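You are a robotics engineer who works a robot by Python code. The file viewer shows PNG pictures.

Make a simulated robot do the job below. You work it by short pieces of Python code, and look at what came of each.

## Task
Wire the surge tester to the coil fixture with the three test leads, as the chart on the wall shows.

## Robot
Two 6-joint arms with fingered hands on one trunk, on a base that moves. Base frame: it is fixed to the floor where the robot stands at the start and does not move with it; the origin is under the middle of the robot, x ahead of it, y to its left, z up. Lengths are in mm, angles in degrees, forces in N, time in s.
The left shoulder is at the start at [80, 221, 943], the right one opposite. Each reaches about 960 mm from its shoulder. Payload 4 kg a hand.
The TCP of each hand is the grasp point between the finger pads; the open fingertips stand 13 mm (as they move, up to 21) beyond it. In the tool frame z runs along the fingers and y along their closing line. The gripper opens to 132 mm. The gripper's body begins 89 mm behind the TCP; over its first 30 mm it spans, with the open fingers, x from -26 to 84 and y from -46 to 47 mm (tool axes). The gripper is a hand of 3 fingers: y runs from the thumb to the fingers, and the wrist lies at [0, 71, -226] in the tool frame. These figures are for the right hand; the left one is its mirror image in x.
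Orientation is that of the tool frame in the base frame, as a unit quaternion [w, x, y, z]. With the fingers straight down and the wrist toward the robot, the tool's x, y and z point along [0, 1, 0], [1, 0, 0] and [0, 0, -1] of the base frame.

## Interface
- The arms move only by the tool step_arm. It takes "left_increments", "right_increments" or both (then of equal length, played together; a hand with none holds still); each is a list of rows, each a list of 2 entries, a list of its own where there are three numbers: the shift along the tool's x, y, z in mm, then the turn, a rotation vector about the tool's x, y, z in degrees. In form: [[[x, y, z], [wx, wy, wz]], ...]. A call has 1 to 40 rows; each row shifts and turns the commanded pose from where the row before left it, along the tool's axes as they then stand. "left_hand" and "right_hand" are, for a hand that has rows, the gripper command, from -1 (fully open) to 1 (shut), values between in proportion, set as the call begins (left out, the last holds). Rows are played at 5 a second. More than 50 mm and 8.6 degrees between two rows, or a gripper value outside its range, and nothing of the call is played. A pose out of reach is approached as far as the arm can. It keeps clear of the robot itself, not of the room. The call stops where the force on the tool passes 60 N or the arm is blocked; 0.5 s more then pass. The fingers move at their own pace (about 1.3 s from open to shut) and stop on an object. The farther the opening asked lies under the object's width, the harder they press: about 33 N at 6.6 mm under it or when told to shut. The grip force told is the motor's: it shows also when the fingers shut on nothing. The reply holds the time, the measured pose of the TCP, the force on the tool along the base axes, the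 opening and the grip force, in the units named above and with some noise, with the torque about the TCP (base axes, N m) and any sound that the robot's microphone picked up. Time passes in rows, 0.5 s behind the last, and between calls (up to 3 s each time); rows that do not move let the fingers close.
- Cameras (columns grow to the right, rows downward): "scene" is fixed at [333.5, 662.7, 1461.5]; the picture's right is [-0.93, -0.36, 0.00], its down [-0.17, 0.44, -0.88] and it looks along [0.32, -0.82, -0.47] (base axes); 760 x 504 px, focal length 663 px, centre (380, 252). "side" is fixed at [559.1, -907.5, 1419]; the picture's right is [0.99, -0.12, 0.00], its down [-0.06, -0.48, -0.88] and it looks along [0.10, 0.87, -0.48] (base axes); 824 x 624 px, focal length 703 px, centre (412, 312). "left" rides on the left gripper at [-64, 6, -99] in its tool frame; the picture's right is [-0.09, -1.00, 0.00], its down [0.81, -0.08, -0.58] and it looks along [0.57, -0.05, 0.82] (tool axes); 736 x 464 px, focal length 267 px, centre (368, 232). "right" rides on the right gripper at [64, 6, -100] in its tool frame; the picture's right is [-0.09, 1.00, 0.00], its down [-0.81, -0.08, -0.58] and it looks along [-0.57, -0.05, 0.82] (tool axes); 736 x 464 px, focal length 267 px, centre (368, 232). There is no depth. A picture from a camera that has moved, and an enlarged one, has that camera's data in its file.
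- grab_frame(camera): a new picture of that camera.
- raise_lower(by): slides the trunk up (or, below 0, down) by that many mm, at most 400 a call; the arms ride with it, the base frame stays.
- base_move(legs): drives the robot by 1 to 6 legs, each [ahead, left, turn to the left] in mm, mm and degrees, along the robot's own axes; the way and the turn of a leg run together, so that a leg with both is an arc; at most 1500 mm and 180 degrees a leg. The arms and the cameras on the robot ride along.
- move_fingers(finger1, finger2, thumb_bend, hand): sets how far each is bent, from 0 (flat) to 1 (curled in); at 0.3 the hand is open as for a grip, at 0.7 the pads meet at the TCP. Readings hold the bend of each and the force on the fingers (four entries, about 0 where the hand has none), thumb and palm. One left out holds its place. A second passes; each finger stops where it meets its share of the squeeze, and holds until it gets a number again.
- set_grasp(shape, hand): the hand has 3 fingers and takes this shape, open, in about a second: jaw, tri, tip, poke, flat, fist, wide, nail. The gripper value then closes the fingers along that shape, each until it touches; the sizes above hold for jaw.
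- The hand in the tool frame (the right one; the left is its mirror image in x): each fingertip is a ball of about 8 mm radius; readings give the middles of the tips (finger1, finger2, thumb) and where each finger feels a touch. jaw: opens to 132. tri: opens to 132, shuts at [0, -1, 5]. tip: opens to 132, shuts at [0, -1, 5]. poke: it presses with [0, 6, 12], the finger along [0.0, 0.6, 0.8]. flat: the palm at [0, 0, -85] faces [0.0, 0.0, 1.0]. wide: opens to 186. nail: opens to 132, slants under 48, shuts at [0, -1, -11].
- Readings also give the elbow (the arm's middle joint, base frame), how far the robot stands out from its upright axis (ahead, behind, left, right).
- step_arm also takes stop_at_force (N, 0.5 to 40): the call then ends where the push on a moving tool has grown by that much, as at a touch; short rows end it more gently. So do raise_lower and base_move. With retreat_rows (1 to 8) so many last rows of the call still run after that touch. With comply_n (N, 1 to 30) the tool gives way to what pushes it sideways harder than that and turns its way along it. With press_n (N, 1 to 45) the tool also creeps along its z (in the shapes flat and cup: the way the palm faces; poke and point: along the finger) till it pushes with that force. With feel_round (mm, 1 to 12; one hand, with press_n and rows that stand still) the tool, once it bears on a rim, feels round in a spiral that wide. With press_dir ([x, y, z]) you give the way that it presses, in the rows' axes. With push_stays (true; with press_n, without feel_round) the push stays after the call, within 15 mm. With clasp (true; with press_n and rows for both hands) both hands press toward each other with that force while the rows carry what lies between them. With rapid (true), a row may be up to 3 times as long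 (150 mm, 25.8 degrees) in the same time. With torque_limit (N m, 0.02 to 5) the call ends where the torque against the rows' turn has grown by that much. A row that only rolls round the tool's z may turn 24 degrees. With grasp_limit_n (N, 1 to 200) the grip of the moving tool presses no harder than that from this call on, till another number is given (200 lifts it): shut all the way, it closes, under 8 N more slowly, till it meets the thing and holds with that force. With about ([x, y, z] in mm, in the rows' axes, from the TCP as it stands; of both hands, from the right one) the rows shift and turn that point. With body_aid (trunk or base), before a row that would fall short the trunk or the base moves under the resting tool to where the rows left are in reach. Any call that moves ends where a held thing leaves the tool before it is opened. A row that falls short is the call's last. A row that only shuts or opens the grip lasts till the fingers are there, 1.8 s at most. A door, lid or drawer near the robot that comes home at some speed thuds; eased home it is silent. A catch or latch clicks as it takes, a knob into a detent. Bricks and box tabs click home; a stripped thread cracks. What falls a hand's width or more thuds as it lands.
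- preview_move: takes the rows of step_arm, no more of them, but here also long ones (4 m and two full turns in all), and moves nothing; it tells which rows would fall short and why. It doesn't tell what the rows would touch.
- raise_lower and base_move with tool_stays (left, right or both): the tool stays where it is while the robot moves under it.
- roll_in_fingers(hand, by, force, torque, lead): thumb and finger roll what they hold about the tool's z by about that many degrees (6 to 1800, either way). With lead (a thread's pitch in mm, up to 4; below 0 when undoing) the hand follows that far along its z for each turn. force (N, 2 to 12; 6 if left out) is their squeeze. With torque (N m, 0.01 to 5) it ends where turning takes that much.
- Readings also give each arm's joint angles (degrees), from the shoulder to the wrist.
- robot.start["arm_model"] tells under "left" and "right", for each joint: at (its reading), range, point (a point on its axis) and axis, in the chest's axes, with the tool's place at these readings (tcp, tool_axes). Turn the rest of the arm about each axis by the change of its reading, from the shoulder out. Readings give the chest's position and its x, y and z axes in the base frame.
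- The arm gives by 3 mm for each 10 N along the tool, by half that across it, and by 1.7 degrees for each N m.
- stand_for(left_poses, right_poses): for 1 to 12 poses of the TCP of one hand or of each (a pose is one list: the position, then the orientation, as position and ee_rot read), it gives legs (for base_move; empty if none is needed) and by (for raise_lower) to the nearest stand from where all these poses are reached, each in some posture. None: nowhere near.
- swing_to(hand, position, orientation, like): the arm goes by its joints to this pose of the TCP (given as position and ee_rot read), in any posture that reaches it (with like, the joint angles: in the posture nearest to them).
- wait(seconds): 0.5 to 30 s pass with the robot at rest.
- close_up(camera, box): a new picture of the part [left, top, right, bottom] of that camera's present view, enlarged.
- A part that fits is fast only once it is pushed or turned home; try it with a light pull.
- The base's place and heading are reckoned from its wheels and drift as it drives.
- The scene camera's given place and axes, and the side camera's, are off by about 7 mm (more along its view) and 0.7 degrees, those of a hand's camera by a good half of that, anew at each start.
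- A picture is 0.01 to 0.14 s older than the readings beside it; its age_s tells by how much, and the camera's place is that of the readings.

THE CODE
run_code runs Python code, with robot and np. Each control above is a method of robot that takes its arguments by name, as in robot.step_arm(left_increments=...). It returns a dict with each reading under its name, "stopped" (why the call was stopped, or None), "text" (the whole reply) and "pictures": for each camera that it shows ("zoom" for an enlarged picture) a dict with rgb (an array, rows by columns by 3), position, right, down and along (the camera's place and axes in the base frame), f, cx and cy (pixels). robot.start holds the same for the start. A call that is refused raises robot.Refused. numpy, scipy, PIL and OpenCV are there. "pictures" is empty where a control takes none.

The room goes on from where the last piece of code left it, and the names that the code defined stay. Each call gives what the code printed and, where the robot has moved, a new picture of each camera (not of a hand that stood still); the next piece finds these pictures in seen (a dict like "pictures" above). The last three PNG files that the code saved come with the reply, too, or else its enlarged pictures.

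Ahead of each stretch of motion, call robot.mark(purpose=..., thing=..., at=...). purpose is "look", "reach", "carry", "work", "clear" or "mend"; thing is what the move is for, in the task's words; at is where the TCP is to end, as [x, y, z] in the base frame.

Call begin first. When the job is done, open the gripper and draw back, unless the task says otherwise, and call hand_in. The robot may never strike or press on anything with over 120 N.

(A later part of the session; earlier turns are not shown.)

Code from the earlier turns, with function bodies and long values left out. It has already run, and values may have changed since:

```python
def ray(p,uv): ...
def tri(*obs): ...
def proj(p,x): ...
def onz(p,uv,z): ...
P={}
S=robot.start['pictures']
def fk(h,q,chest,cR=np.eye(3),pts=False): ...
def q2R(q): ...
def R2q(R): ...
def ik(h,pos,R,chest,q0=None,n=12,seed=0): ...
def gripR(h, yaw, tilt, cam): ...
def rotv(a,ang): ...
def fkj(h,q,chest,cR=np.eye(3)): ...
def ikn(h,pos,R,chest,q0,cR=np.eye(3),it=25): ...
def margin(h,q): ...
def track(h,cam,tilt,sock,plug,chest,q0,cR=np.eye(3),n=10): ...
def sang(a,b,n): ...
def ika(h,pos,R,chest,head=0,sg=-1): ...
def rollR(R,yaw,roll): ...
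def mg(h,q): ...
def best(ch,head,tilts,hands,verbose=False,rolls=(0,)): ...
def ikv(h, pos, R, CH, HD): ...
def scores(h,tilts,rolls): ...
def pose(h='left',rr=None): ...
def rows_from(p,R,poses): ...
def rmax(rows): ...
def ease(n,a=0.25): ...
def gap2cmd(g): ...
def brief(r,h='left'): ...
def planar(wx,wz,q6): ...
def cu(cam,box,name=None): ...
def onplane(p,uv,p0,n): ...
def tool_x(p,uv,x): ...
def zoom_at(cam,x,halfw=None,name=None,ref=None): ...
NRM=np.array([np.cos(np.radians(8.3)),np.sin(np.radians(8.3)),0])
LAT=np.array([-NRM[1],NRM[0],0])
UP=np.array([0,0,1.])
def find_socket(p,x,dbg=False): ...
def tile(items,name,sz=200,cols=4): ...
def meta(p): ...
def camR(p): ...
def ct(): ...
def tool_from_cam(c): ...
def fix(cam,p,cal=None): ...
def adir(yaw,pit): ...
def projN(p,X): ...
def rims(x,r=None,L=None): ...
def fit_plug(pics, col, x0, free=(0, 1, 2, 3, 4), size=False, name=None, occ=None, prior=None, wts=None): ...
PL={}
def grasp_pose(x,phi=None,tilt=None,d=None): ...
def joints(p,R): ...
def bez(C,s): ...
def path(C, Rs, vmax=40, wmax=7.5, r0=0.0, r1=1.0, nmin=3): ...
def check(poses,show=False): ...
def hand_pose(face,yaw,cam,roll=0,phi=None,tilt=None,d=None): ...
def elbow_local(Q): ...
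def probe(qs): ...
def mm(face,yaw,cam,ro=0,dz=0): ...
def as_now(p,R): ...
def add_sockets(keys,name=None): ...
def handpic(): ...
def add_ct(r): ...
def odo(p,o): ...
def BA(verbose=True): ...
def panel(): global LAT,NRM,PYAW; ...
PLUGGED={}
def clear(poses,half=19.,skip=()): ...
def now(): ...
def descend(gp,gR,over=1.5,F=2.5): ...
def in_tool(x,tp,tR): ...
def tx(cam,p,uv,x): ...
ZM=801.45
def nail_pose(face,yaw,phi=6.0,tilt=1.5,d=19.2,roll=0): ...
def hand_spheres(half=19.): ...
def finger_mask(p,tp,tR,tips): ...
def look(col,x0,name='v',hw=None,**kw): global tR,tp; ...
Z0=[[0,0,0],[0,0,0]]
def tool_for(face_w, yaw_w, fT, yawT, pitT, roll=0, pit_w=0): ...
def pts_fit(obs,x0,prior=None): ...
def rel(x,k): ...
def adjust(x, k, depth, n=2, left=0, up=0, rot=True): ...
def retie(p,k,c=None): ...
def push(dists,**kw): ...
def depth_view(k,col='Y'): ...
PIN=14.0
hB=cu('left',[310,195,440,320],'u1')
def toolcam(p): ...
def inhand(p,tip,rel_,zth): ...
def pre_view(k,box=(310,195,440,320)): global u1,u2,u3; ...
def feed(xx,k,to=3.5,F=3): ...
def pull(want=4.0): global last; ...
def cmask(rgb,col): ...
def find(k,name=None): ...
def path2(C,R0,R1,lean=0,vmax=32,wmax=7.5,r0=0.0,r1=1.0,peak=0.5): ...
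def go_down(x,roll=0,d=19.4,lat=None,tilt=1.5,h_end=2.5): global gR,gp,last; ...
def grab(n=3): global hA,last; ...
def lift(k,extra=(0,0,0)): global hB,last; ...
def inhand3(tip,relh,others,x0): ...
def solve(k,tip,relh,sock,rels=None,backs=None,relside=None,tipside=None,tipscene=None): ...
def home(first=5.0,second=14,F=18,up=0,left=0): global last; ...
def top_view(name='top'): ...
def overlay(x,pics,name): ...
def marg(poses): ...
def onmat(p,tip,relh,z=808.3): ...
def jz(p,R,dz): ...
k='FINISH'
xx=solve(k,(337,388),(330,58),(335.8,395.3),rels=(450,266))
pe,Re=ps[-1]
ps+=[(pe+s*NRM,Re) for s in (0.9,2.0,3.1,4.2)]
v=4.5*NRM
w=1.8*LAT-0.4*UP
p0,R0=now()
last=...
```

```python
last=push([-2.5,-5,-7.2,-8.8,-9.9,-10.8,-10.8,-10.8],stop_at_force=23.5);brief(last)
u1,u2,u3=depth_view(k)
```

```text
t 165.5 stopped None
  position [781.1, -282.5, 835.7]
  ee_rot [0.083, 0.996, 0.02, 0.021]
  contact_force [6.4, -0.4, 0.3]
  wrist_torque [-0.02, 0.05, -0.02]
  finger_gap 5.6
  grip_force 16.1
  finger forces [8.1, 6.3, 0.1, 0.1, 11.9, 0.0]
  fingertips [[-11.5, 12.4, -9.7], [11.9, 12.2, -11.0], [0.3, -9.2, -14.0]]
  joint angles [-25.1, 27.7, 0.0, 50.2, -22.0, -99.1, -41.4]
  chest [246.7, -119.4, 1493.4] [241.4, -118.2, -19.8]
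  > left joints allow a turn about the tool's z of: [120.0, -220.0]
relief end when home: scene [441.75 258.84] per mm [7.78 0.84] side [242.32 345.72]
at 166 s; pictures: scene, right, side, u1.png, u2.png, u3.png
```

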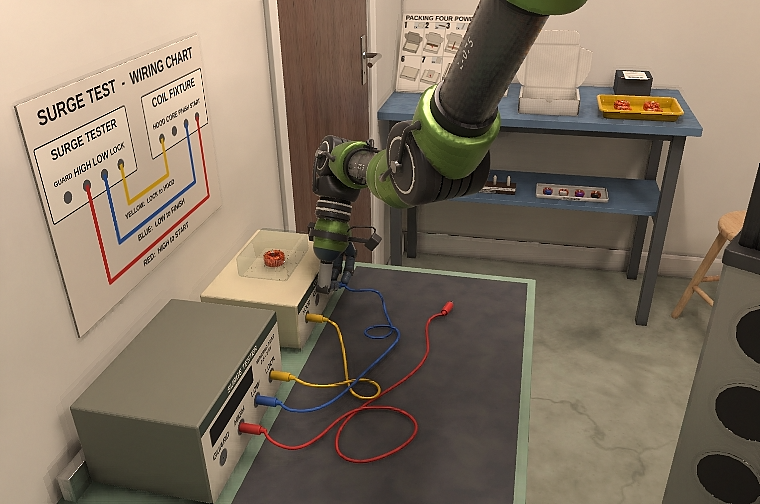

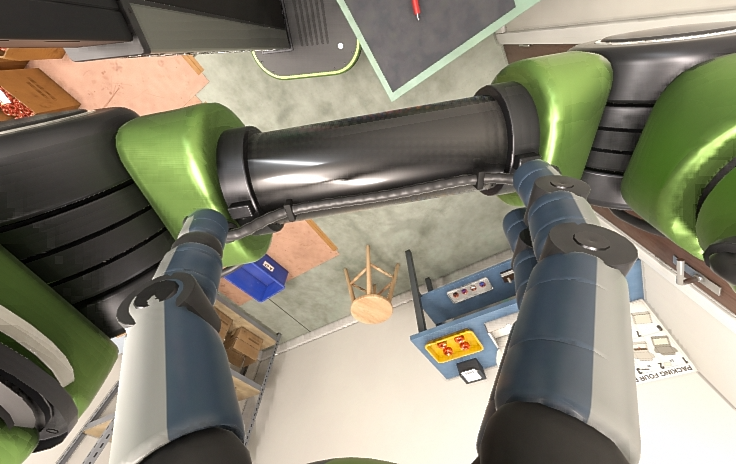

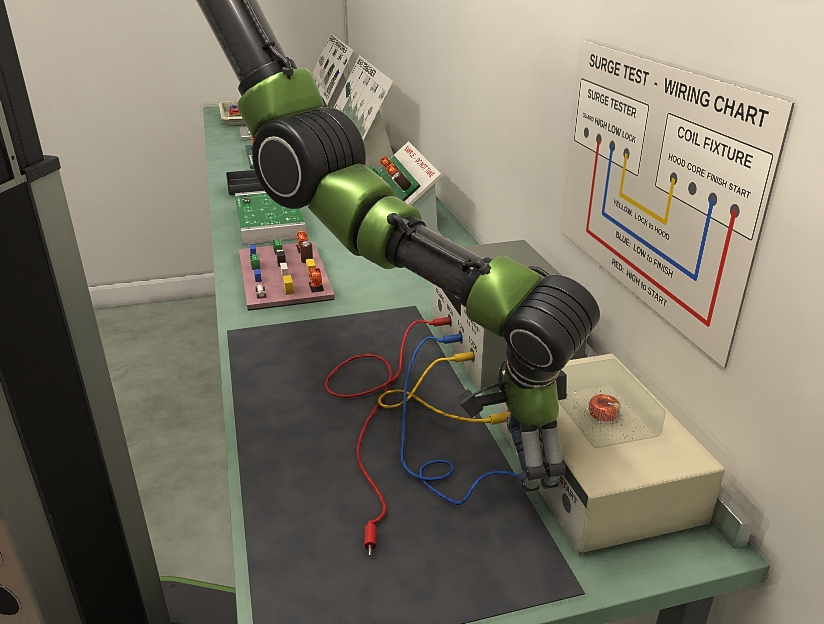

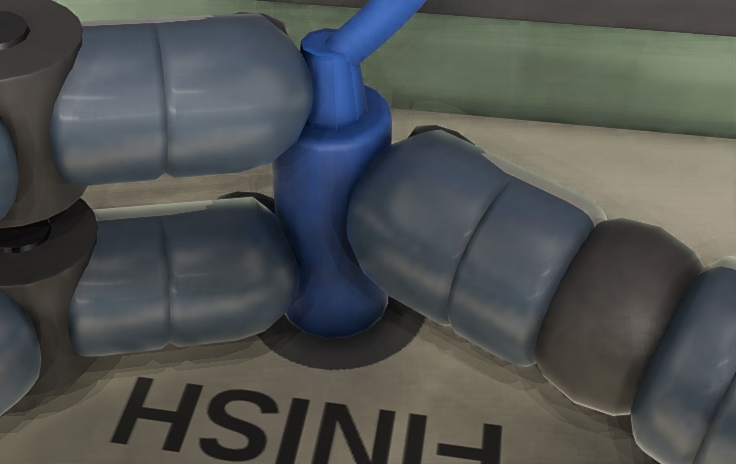

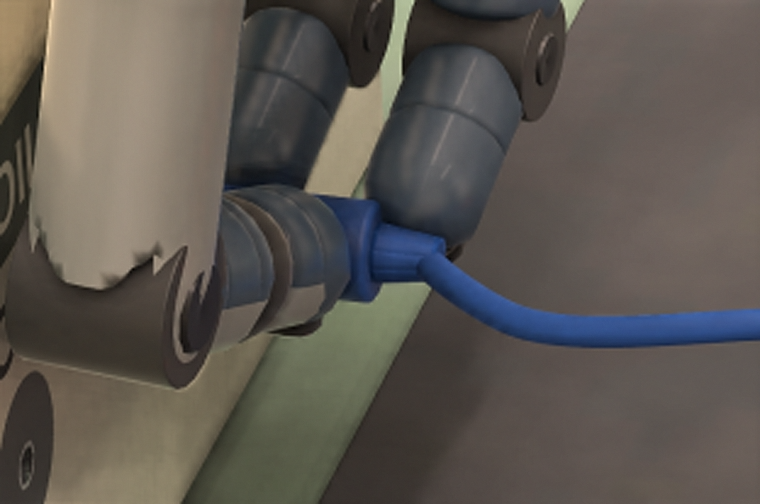

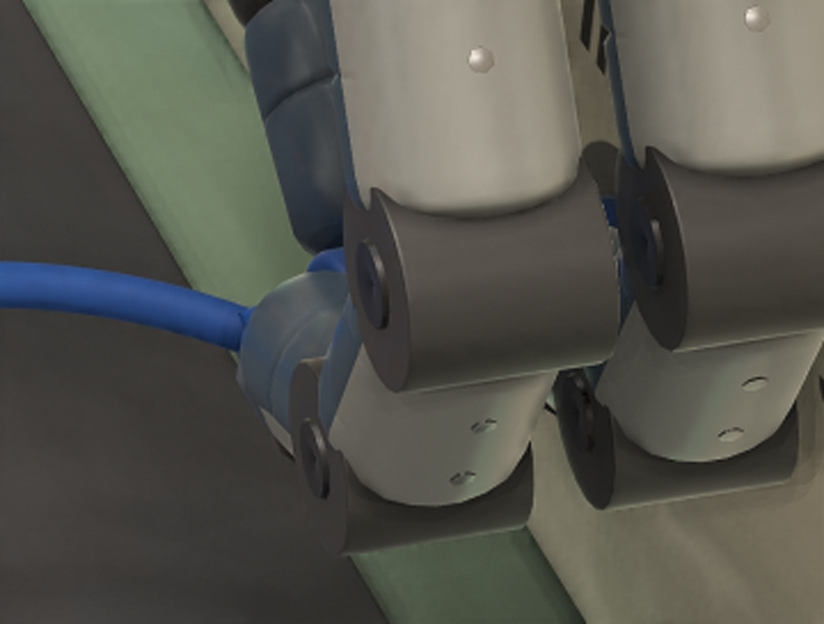

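```python
PLUGGED['FINISH']='B'
pn,Rn=now()
robot.mark(purpose='clear',thing='blue test lead',at=(pn+[0,0,30]-8*NRM).tolist())
last=robot.step_arm(left_increments=rows_from(pn,Rn,[(pn+2.0*NRM,Rn)]*3),left_hand=gap2cmd(23));brief(last)
u1=cu('left',[310,195,440,320],'u1')
old=PL['R1'].copy();find('R1',name='v');print(old)
gp,gR=nail_pose(np.r_[PL['R1'][:2],ZM+6.5],PL['R1'][3],tilt=2.5,d=19.8)
p0,R0=now();DZ=32;end=gp+[0,0,22+DZ]
C=[p0,p0+R0@[0,0,-42]-4*NRM,p0-45*NRM+[0,5,48],np.array([640,-315,880.]),end+[8,0,22],end]
poses=path2(C,R0,gR,lean=0,vmax=30,wmax=7.5,r0=0.2,r1=0.97,peak=0.55)
check(poses,True);clear(poses,19.5);rows=rows_from(p0,R0,poses);print(robot.preview_move(left_increments=rows)['text'])
top_view()
```

```text
t 166.8 stopped None
  position [780.9, -280.9, 833.5]
  ee_rot [0.083, 0.996, 0.02, 0.02]
  contact_force [-0.7, 0.8, -0.8]
  wrist_torque [0.0, 0.0, -0.01]
  finger_gap 23.6
  grip_force 0.0
  finger forces [0.0, 0.0, 0.1, 0.0, 0.1, 0.1]
  fingertips [[-11.6, 19.4, -10.8], [11.7, 20.3, -11.0], [-0.4, -19.9, -11.3]]
  joint angles [-25.0, 27.9, 0.0, 49.7, -22.0, -98.9, -41.5]
  chest [245.7, -119.1, 1494.5] [241.2, -118.3, -19.8]
  > left joints allow a turn about the tool's z of: [120.0, -220.0]
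R1 [ 585.32 -338.86  808.76  -95.31    1.71] 0.07574078045909328 [102, 104]
[ 585.6  -338.96  808.65  -95.24    1.18]
n 20 margin 8 max step [2. 3. 6. 2. 4. 5.] end [ -50.   -0.   90.  -35.  -69. -113.] min|q6| 69
[ 779.98 -280.09  839.54] [ -25.   27.   51.  -22. -100.  -42.]
[ 772.98 -279.2   853.79] [ -25.   25.   57.  -22. -103.  -43.]
[ 756.83 -281.32  865.65] [ -27.   23.   63.  -23. -107.  -44.]
[ 743.51 -284.08  870.42] [ -29.   20.   67.  -25. -106.  -49.]
[ 730.67 -287.08  873.3 ] [ -31.   19.   70.  -27. -106.  -54.]
[ 718.27 -290.12  875.14] [ -32.   17.   73.  -29. -104.  -59.]
[ 706.16 -293.17  876.3 ] [ -34.   15.   75.  -31. -103.  -63.]
[ 694.31 -296.17  876.97] [ -36.   14.   77.  -32. -101.  -68.]
[ 682.7  -299.11  877.27] [-38.  12.  79. -33. -99. -72.]
[ 671.32 -301.96  877.23] [-39.  11.  81. -35. -96. -76.]
[ 660.18 -304.69  876.9 ] [-41.   9.  83. -35. -94. -81.]
[ 649.31 -307.28  876.27] [-43.   8.  85. -36. -91. -85.]
[ 638.72 -309.7   875.32] [-44.   6.  86. -37. -88. -89.]
[ 628.48 -311.93  874.02] [-46.   5.  87. -37. -85. -93.]
[ 618.63 -313.92  872.27] [-47.   4.  88. -37. -82. -98.]
[ 609.27 -315.63  869.9 ] [ -48.    3.   89.  -36.  -78. -102.]
[ 600.7  -316.96  866.66] [ -49.    1.   90.  -36.  -75. -107.]
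[ 594.12 -317.75  862.61] [ -50.    0.   90.  -35.  -72. -111.]
[ 590.28 -318.04  858.54] [ -50.   -0.   90.  -35.  -69. -113.]
[ 588.29 -318.09  854.69] [ -50.   -0.   90.  -35.  -69. -113.]
clearance {'mat': (39.2, 0), 'tester': (146.0, 1), 'fixture': (4.5, 0), 'hood': (28.8, 0), 'LOCK': (182.7, 0), 'HOOD': (37.9, 0), 'LOW': (238.1, 0), 'HIGH': (293.7, 0), 'FINISH': (2.3, 0)}
every row is in reach
left fingertips at the last pose, as now bent (base frame): [[572.0, -303.0, 866.0], [566.0, -327.0, 867.0], [608.0, -323.0, 868.0]]
at 167 s; pictures: scene, left, side, u1.png, v.png, top.png
```

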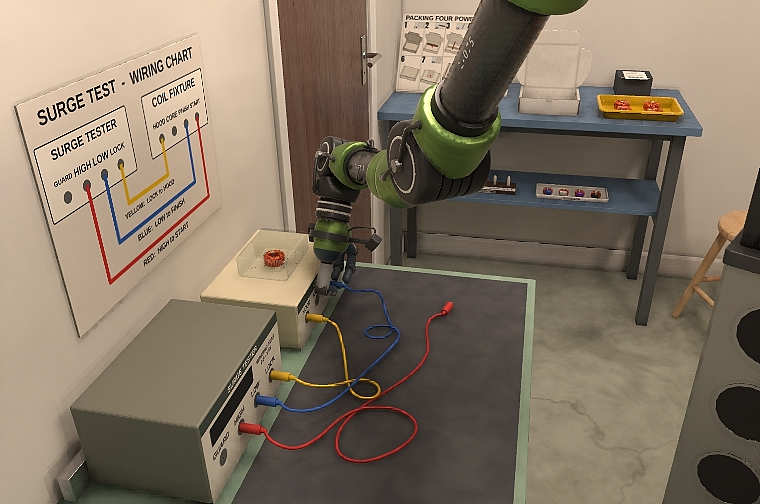

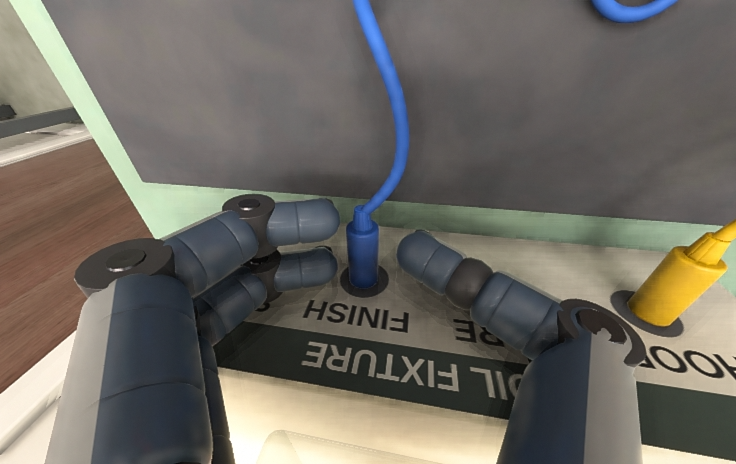

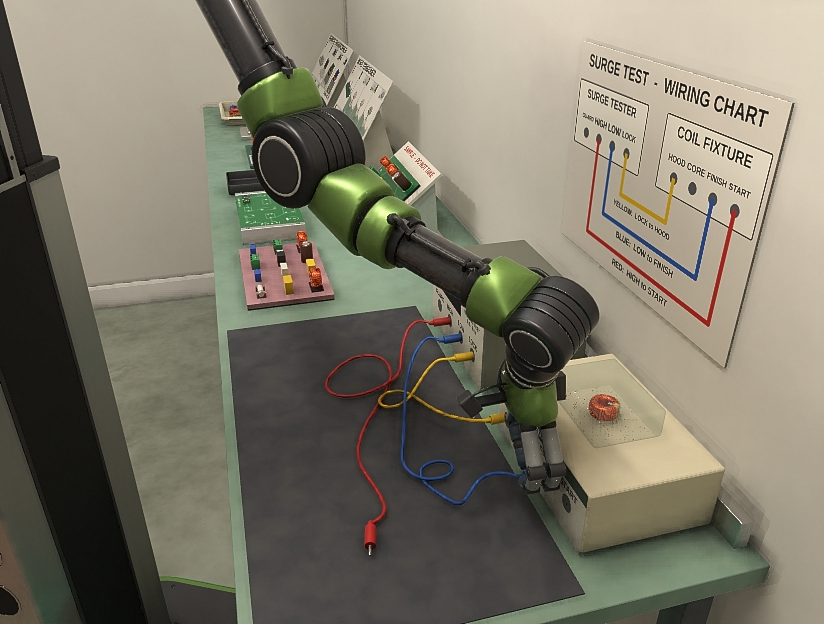

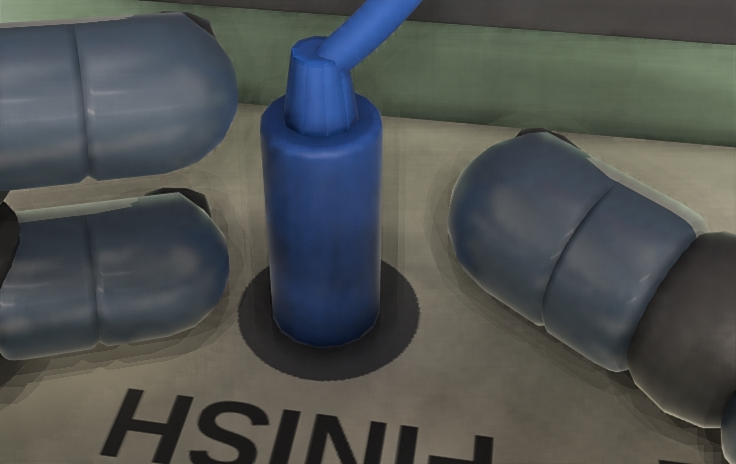

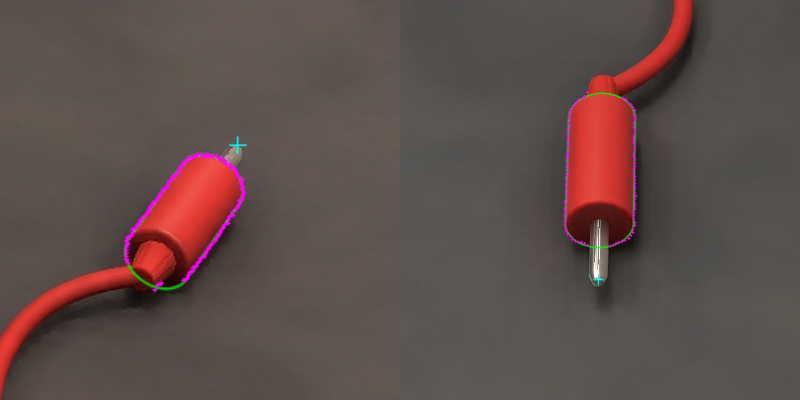

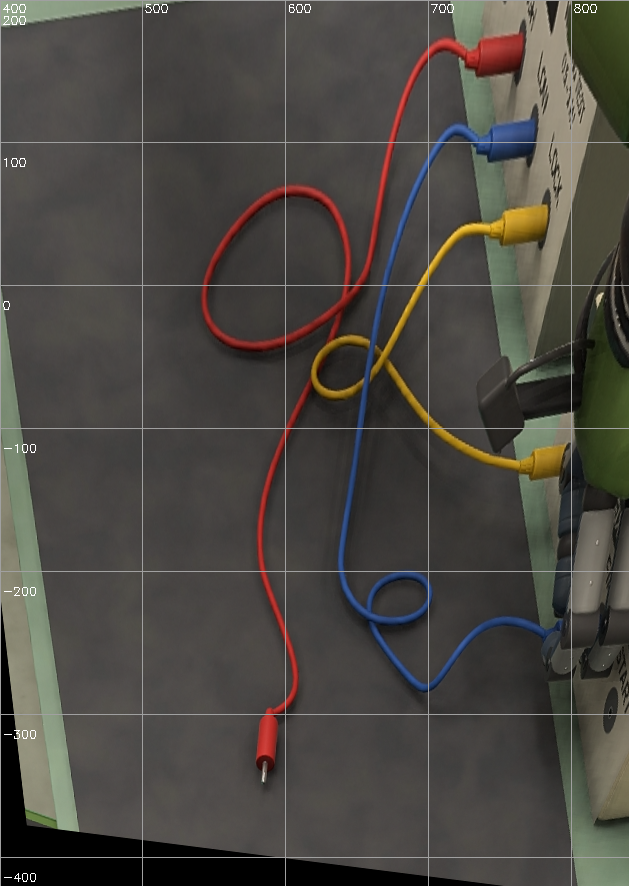

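```python
COL='R'
robot.mark(purpose='reach',thing='red test lead',at=gp.tolist())
last=robot.step_arm(left_increments=rows);print(last['stopped'],last['left_position'],end)
last=robot.raise_lower(by=-DZ);brief(last);print(now()[0],gp+[0,0,22])
x,pics=look('R',PL['R1'])
u1=cu('left',[300,170,440,290],'u1')
```

```text
None [586.5, -319.8, 856.9] [ 588.29 -318.09  854.69]
t 172.3 stopped None
  position [586.7, -320.1, 824.8]
  ee_rot [-0.018, -0.635, 0.772, -0.014]
  contact_force [0.6, 0.3, -0.4]
  wrist_torque [-0.01, 0.02, 0.01]
  finger_gap 23.6
  grip_force 0.0
  finger forces [0.0, 0.0, 0.1, 0.1, 0.0, 0.0]
  fingertips [[-11.6, 19.4, -10.8], [11.7, 20.3, -11.0], [-0.4, -19.9, -11.3]]
  joint angles [-50.8, -0.1, 0.0, 90.4, -35.0, -69.1, -113.2]
  chest [244.9, -119.5, 1463.0] [241.3, -118.3, -19.8]
[ 587.34 -319.52  825.01] [ 588.29 -318.09  822.69]
plug [ 585.13 -338.33  807.55  -95.3    -3.52] res 0.19 [99, 73, 99] | in tool: face [18.75 -0.98 18.54] yaw 6.0 pitch 6.1
at 172 s; pictures: scene, right, left, side, v.png, u1.png
```

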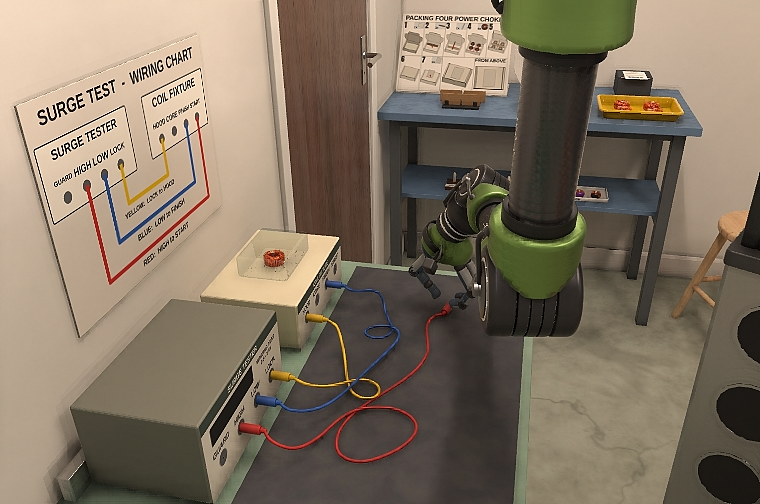

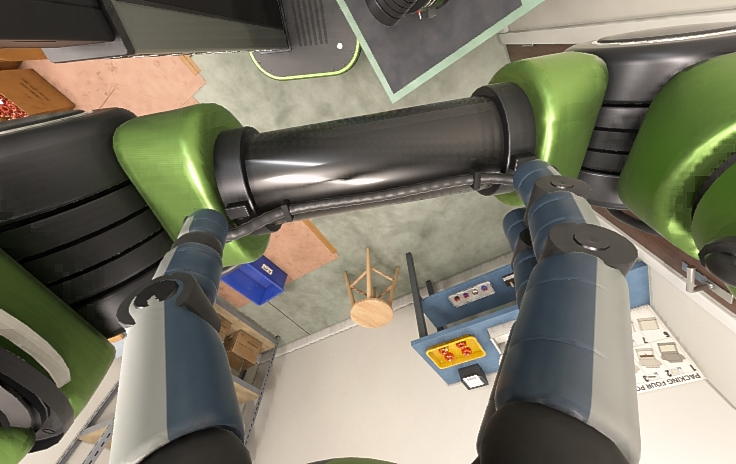

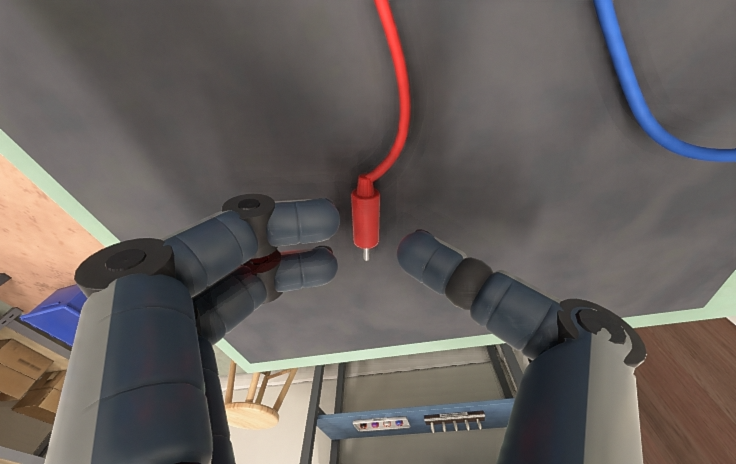

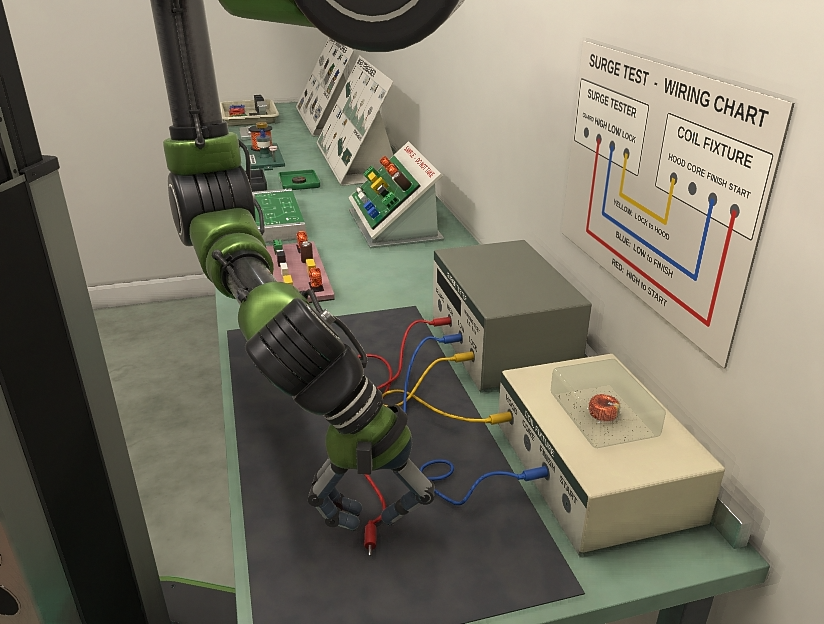

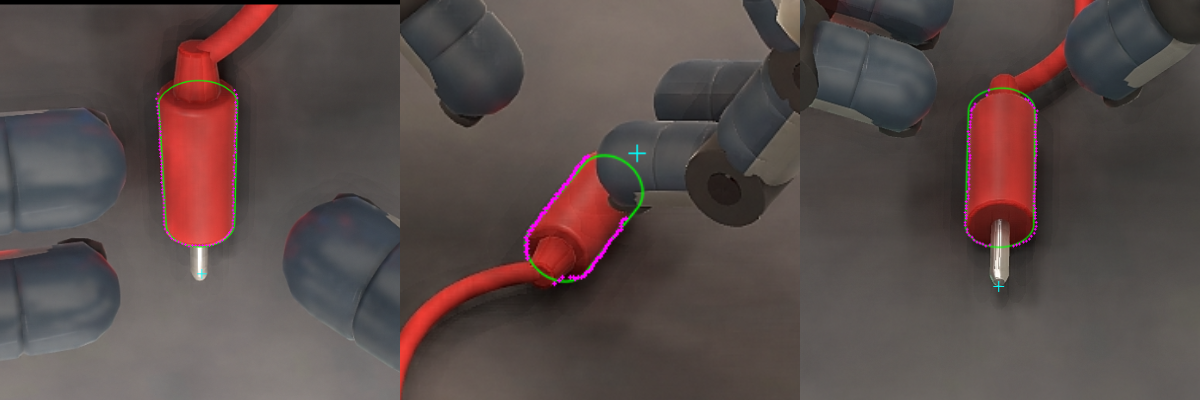

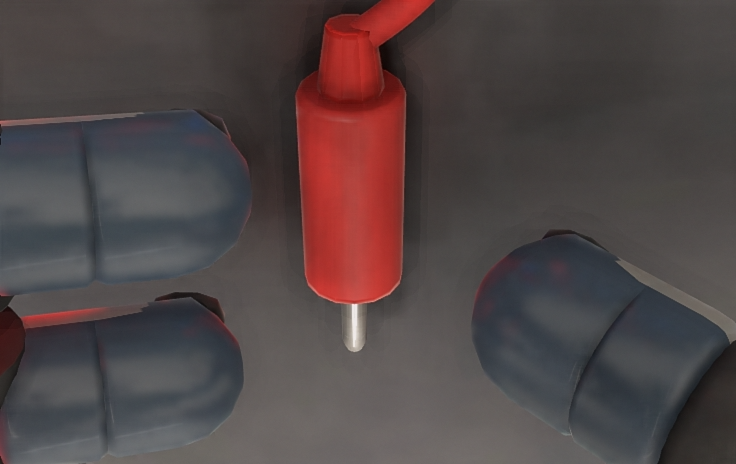

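```python
xh=onmat(u1,(354,351),(348,27))
t_,_=tool_from_cam(u1);xh[:3]+=now()[0]-t_
x=(xh*0.65+np.r_[PL['R1'][:4],0]*0.35);print(x)
go_down(x,roll=0,d=20.0,tilt=2.5,h_end=2.5)
u1=cu('left',[310,195,440,320],'u1')
```

```text
plug [ 584.75 -337.8   808.3   -95.39    0.  ] length 50.7 (50.35) in tool [18.34 -0.5  17.77] [5.86 2.61] tool [ 587.97 -318.93  825.22] [ 587.34 -319.52  825.01]
[ 584.53 -338.55  808.33  -95.36    0.  ]
tips lateral [np.float64(17.0), np.float64(20.3), np.float64(-20.9)]
t 173.8 stopped None
  position [587.1, -316.8, 802.1]
  ee_rot [-0.018, -0.635, 0.772, -0.014]
  contact_force [0.1, -0.5, 0.0]
  wrist_torque [0.03, -0.02, -0.02]
  finger_gap 23.6
  grip_force 0.1
  finger forces [0.0, 0.1, 0.0, 0.0, 0.0, 0.0]
  fingertips [[-11.6, 19.4, -10.8], [11.7, 20.3, -11.0], [-0.4, -19.9, -11.3]]
  joint angles [-50.6, -0.1, 0.0, 86.6, -35.9, -66.1, -111.0]
  chest [245.2, -119.7, 1463.0] [241.3, -118.3, -19.8]
  > left joints allow a turn about the tool's z of: [40.0, -90.0]
[ 587.47 -316.73  802.76] [ 587.53 -317.59  801.09]
at 174 s; pictures: scene, left, side, u1.png
```

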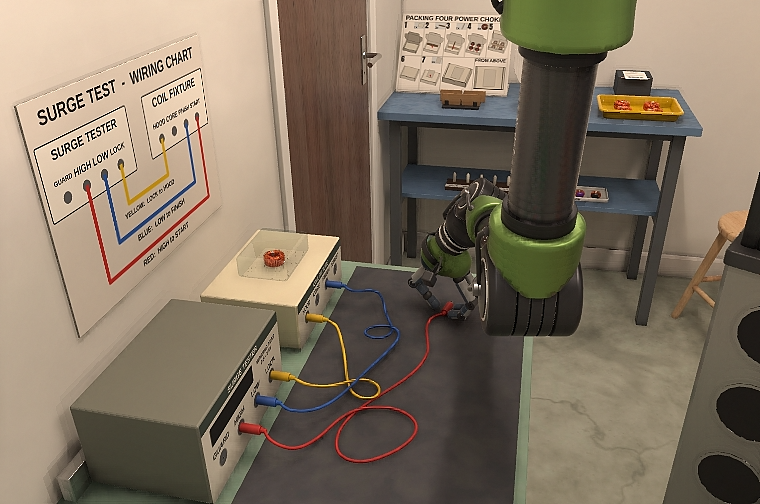

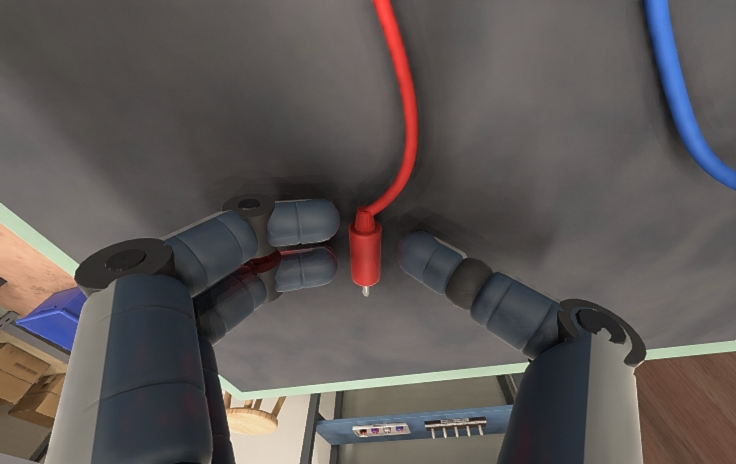

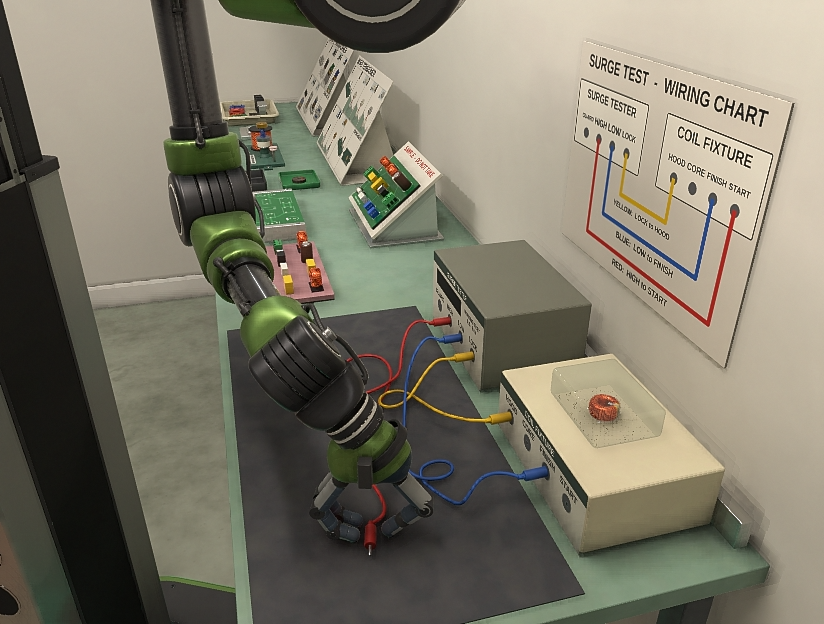

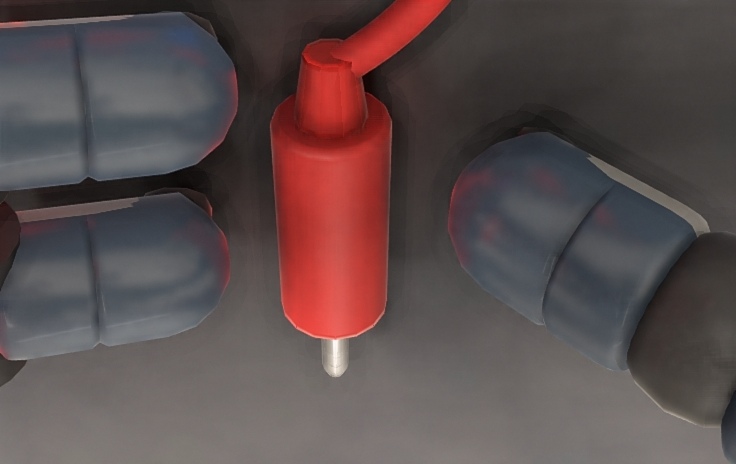

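```python
last=robot.step_arm(left_increments=[[[0.3,0.9,0],[0,0,0]],Z0,Z0],press_n=3);print(last['left_position'],last['left_contact_force'],last['left_finger forces'])
last=robot.step_arm(left_increments=[Z0]*2,left_hand=1,grasp_limit_n=5,press_n=3);brief(last);add_ct(last);print(now()[0])
hA=cu('left',[310,195,440,320],'u1')
```

```text
[586.2, -316.8, 799.9] [0.4, -0.4, 0.6] [0.0, 0.1, 0.0, 0.0, 1.2, 0.0]
t 176.0 stopped None
  position [585.5, -317.3, 800.1]
  ee_rot [-0.017, -0.635, 0.772, -0.014]
  contact_force [0.7, -0.6, 1.5]
  wrist_torque [0.0, -0.05, 0.0]
  finger_gap 9.2
  grip_force 5.2
  finger forces [1.6, 2.0, 0.0, 0.0, 4.1, 0.0]
  fingertips [[-12.4, 10.7, -11.5], [11.7, 11.4, -11.3], [0.1, -14.7, -13.4]]
  joint angles [-50.7, 0.1, 0.0, 86.0, -36.1, -65.7, -110.5]
  chest [245.1, -119.7, 1463.0] [241.2, -118.3, -19.8]
  > left joints allow a turn about the tool's z of: [40.0, -100.0]
[ 586.22 -317.83  800.06]
at 176 s; pictures: scene, left, side, u1.png
```

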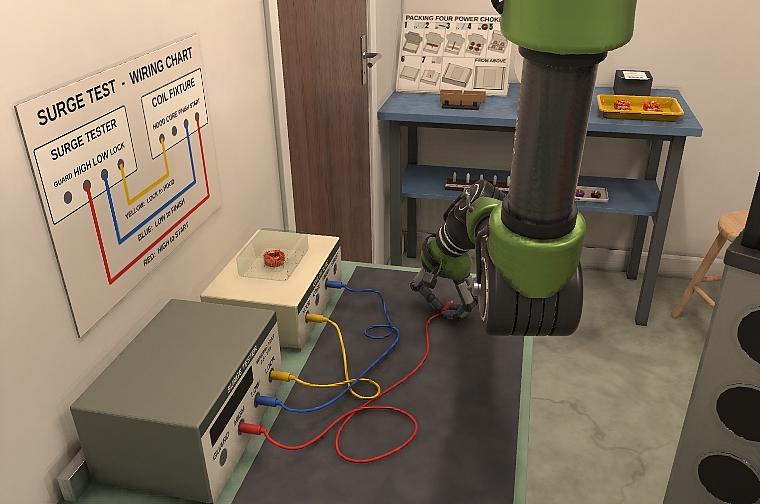

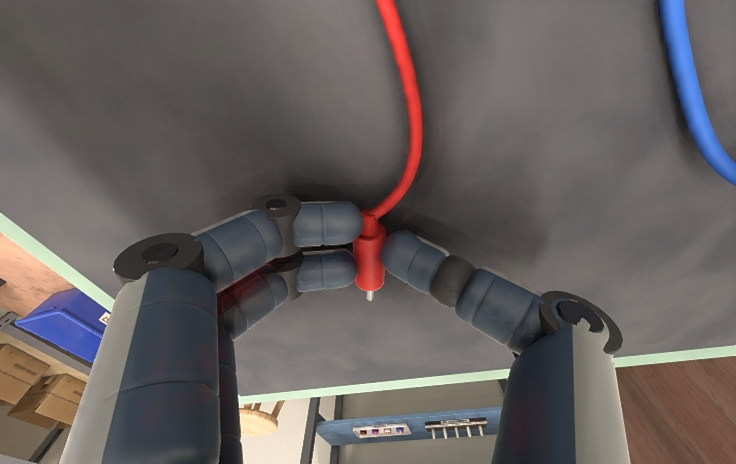

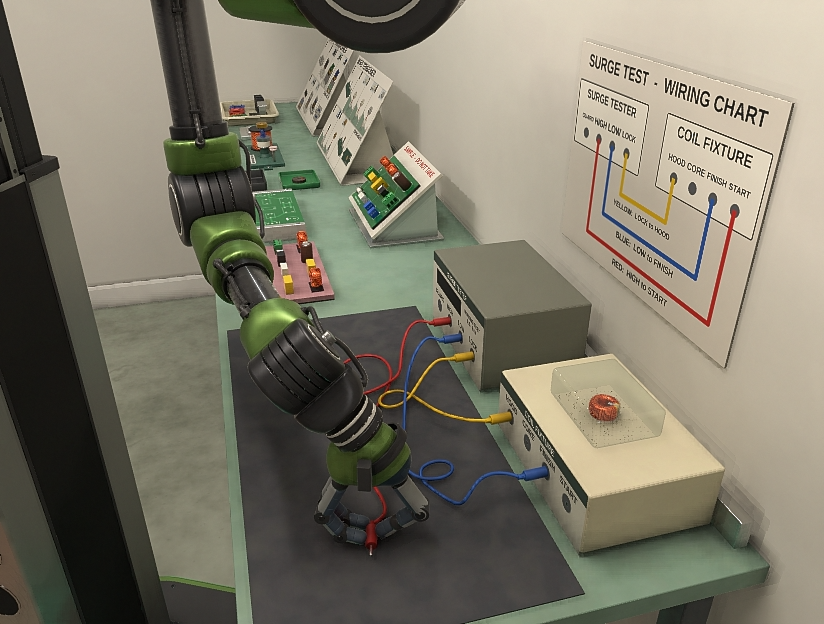

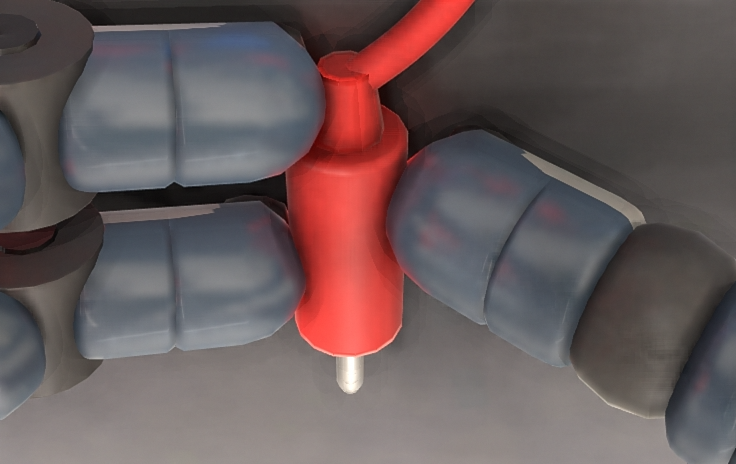

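```python
print(lift('START'))
t_,R_=now();zs=zoom_at('scene',t_+R_@np.array([0,-2,-7]),halfw=30,name='z3',ref=fix('scene',S['scene']))
zd=zoom_at('side',t_+R_@np.array([12,-2,-7]),halfw=36,name='z2',ref=fix('side',S['side']))
```

```text
t 177.2 stopped None
  position [586.3, -318.8, 819.8]
  ee_rot [-0.018, -0.635, 0.772, -0.014]
  contact_force [0.2, 0.6, 0.0]
  wrist_torque [0.02, 0.01, 0.02]
  finger_gap 9.1
  grip_force 4.7
  finger forces [1.4, 1.8, 0.0, 0.1, 3.1, 0.0]
  fingertips [[-12.4, 10.7, -11.5], [11.7, 11.4, -11.3], [-0.1, -13.0, -12.9]]
  joint angles [-50.8, -0.3, 0.0, 89.8, -35.2, -68.6, -112.6]
  chest [245.2, -119.7, 1463.0] [241.3, -118.3, -19.8]
  > left joints allow a turn about the tool's z of: [40.0, -80.0]
[ 0.32 -0.67 20.33]
at 177 s; pictures: scene, left, side, u1.png, z3.png, z2.png
```

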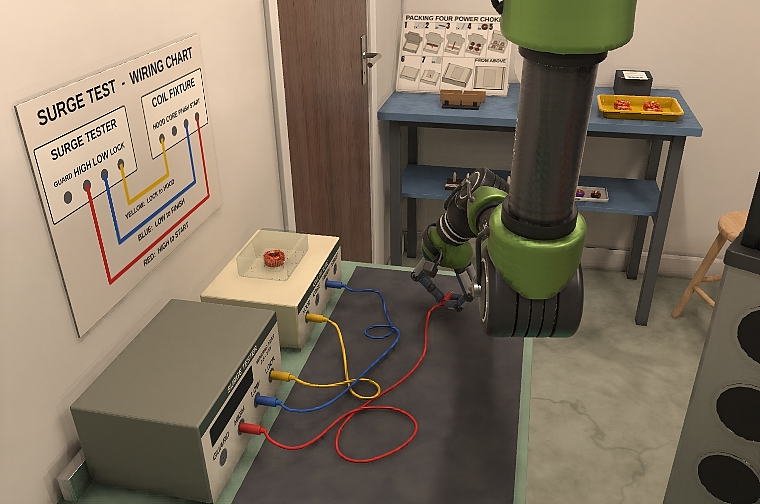

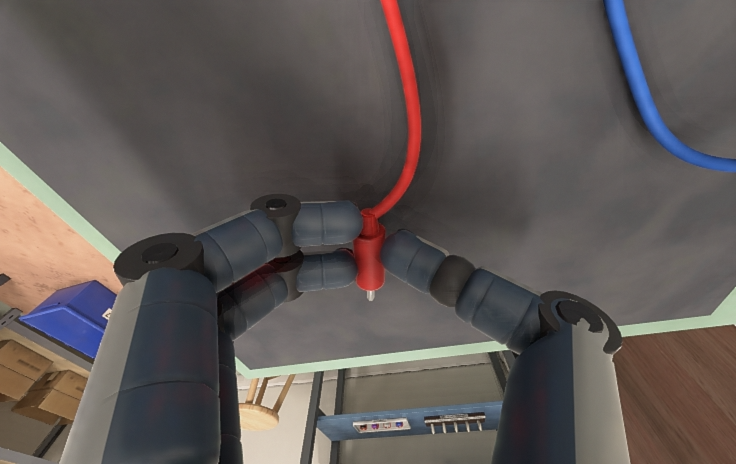

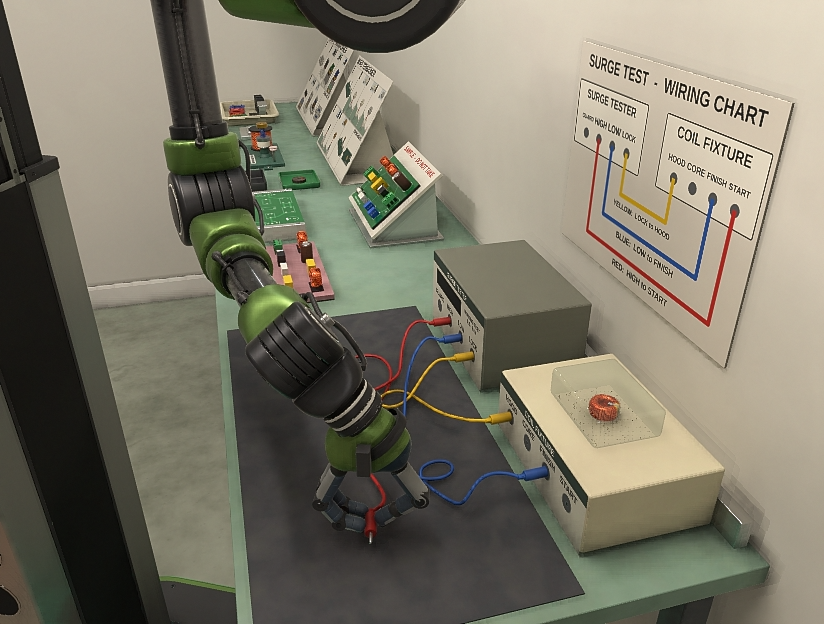

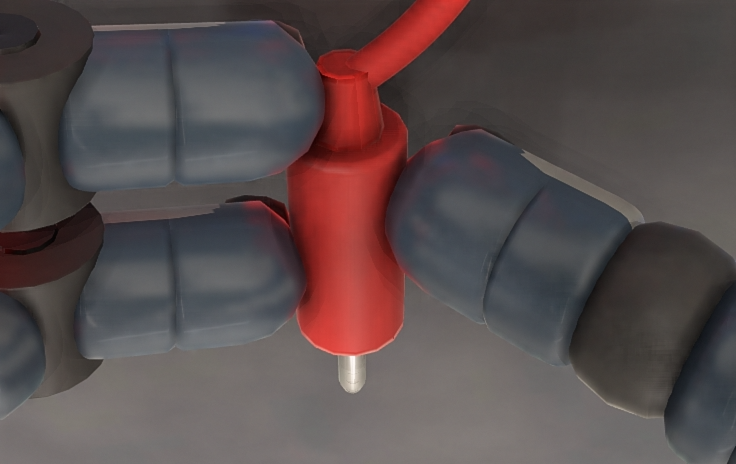

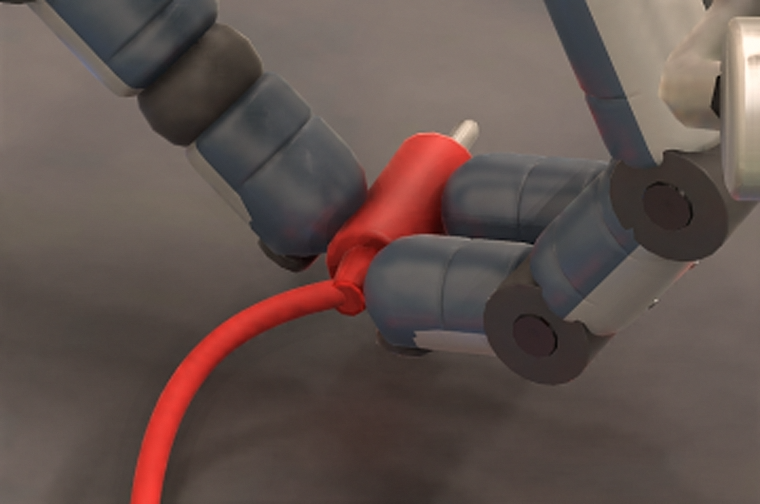

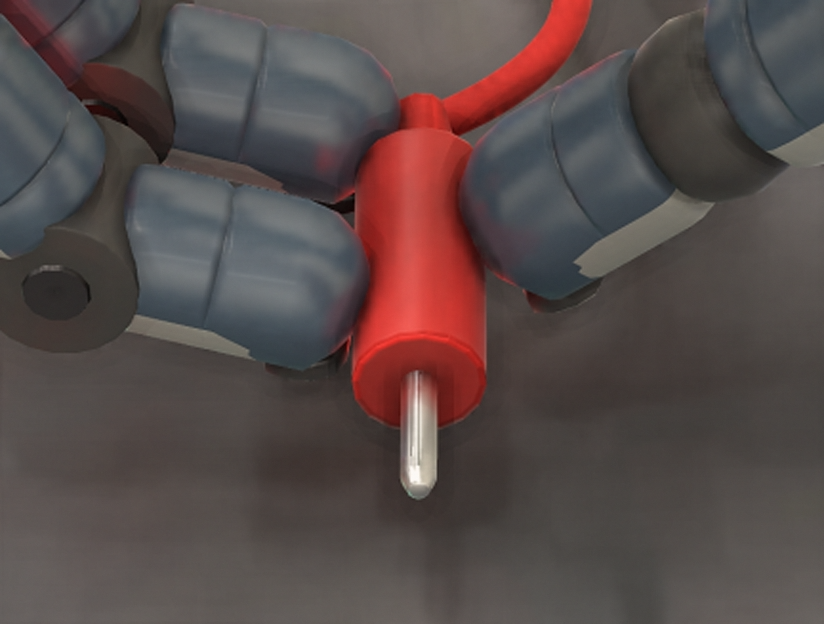

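```python
k='START'
IHa=inhand(hB,(352,393),(342,64),-7.9)
t_,R_=now();x0=np.r_[t_+R_@IHa[0],-95,0]
IH3=inhand3((352,393),(342,64),[(fix('scene',zs),14,(473,122)),(fix('scene',zs),-36,(350,299)),(fix('side',zd),14,(418,496))],x0)
IH=[np.array([20.9,-2.8,-7.5]),IHa[1],1.9]
for roll in (-8,-10,-12):
    ip,iR=tool_for(P[k]-(PIN+4.5)*NRM,PYAW,*IH,roll=roll,pit_w=0)
    print(roll,ip);check([(ip,iR),(ip+28*NRM,iR)]);clear([(ip+18*NRM,iR)],half=13);clear([(ip+18*NRM,iR)],half=20)
    p0,R0=now()
    C=[p0,p0+[12,-6,30],np.array([655,-350,858.]),ip-50*NRM+[0,0,6],ip]
    poses=path2(C,R0,iR,lean=0,vmax=26,wmax=7,r0=0.04,r1=0.86,peak=0.5);check(poses);clear(poses,13)
```

```text
in hand [21.38 -2.9  -7.52  6.79  1.01]
[ 586.   -340.28  828.59  -94.19    1.07] [ 1.31 -0.81  1.05  1.07  0.57  0.01  0.68  0.54 -0.48 -0.64] in tool [21.84 -3.65 -7.17] [6.92 1.63] zth -7.800118951690181
in hand [21.45 -2.91 -7.44  6.79  0.94]
-8 [ 771.82 -343.52  833.55]
n 2 margin 10 max step [ 2.  6. 11.  1.  5.  0.] end [-28.  43.  28. -22. -95. -37.] min|q6| 95
clearance {'mat': (34.8, 0), 'tester': (211.9, 0), 'fixture': (3.3, 0), 'hood': (27.6, 0), 'LOCK': (246.8, 0), 'HOOD': (93.9, 0), 'LOW': (302.6, 0), 'HIGH': (358.4, 0), 'FINISH': (8.8, 0)}
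clearance {'mat': (33.8, 0), 'tester': (209.1, 0), 'fixture': (4.1, 0), 'hood': (27.6, 0), 'LOCK': (244.0, 0), 'HOOD': (91.2, 0), 'LOW': (299.8, 0), 'HIGH': (355.6, 0), 'FINISH': (5.9, 0)}
n 21 margin 9 max step [2. 3. 5. 2. 4. 5.] end [ -31.   37.   39.  -21. -100.  -36.] min|q6| 69
clearance {'mat': (26.2, 0), 'tester': (214.1, 20), 'fixture': (21.3, 20), 'hood': (45.0, 20), 'LOCK': (246.8, 20), 'HOOD': (93.9, 20), 'LOW': (297.5, 0), 'HIGH': (344.5, 0), 'FINISH': (8.9, 20)}
-10 [ 771.86 -343.8   833.61]
n 2 margin 15 max step [2. 5. 9. 1. 4. 1.] end [-28.  40.  34. -21. -96. -38.] min|q6| 96
clearance {'mat': (34.3, 0), 'tester': (210.7, 0), 'fixture': (3.3, 0), 'hood': (27.3, 0), 'LOCK': (245.4, 0), 'HOOD': (92.2, 0), 'LOW': (301.2, 0), 'HIGH': (357.0, 0), 'FINISH': (7.1, 0)}
clearance {'mat': (33.1, 0), 'tester': (208.0, 0), 'fixture': (4.1, 0), 'hood': (27.3, 0), 'LOCK': (242.6, 0), 'HOOD': (89.4, 0), 'LOW': (298.4, 0), 'HIGH': (354.3, 0), 'FINISH': (4.4, 0)}
n 21 margin 10 max step [2. 3. 5. 2. 3. 5.] end [ -30.   35.   43.  -21. -100.  -37.] min|q6| 69
clearance {'mat': (26.2, 0), 'tester': (213.0, 20), 'fixture': (21.3, 20), 'hood': (44.8, 20), 'LOCK': (245.4, 20), 'HOOD': (92.2, 20), 'LOW': (297.5, 0), 'HIGH': (344.5, 0), 'FINISH': (7.1, 20)}
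-12 [ 771.9  -344.08  833.67]
n 2 margin 15 max step [2. 4. 8. 1. 4. 1.] end [-27.  37.  38. -20. -96. -39.] min|q6| 96
clearance {'mat': (33.9, 0), 'tester': (209.6, 0), 'fixture': (3.3, 0), 'hood': (26.9, 0), 'LOCK': (244.1, 0), 'HOOD': (90.5, 0), 'LOW': (299.9, 0), 'HIGH': (355.8, 0), 'FINISH': (5.4, 0)}
clearance {'mat': (32.4, 0), 'tester': (206.9, 0), 'fixture': (4.1, 0), 'hood': (26.9, 0), 'LOCK': (241.3, 0), 'HOOD': (87.7, 0), 'LOW': (297.1, 0), 'HIGH': (353.0, 0), 'FINISH': (2.7, 0)}
n 21 margin 10 max step [2. 3. 5. 2. 3. 5.] end [ -30.   33.   46.  -20. -100.  -38.] min|q6| 69
clearance {'mat': (26.2, 0), 'tester': (211.9, 20), 'fixture': (21.3, 20), 'hood': (44.5, 20), 'LOCK': (244.1, 20), 'HOOD': (90.5, 20), 'LOW': (297.5, 0), 'HIGH': (344.5, 0), 'FINISH': (5.4, 20)}
at 177 s; pictures: none, as the robot has not moved
```

```python
ip,iR=tool_for(P[k]-(PIN+4.5)*NRM,PYAW,*IH,roll=-10,pit_w=0)
p0,R0=now()
C=[p0,p0+[12,-6,30],np.array([655,-350,858.]),ip-50*NRM+[0,0,6],ip]
poses=path2(C,R0,iR,lean=0,vmax=26,wmax=7,r0=0.04,r1=0.86,peak=0.5);rows=rows_from(p0,R0,poses)
ext=rows_from(p0,R0,poses+[(ip+14*NRM,iR),(ip+28*NRM,iR)])
pv=robot.preview_move(left_increments=ext)['text'];print(pv)
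if pv.startswith('every row is in reach'):
    last=robot.step_arm(left_increments=rows,left_hand=1,grasp_limit_n=6)
    brief(last);add_ct(last);print(now()[0],ip)
    pre_view(k)
```

```text
every row is in reach
left fingertips at the last pose, as now bent (base frame): [[787.0, -348.0, 845.0], [811.0, -348.0, 847.0], [798.0, -324.0, 844.0]]
t 181.9 stopped None
  position [770.6, -343.8, 831.8]
  ee_rot [0.082, 0.996, 0.013, 0.029]
  contact_force [-0.3, -0.1, -0.6]
  wrist_torque [0.01, 0.0, 0.01]
  finger_gap 8.4
  grip_force 5.6
  finger forces [1.9, 1.6, 0.0, 0.0, 3.7, 0.0]
  fingertips [[-11.9, 10.0, -11.3], [11.7, 11.4, -11.3], [-0.1, -13.0, -12.9]]
  joint angles [-30.4, 34.1, 0.0, 44.5, -21.1, -101.0, -37.1]
  chest [245.2, -119.7, 1463.0] [241.2, -118.3, -19.8]
  > left joints allow a turn about the tool's z of: [130.0, -220.0]
[ 770.75 -343.58  831.76] [ 771.86 -343.8   833.61]
socket [355.88 411.95] [346.54 423.74]
at 182 s; pictures: scene, left, side, u1.png, u2.png, u3.png
```

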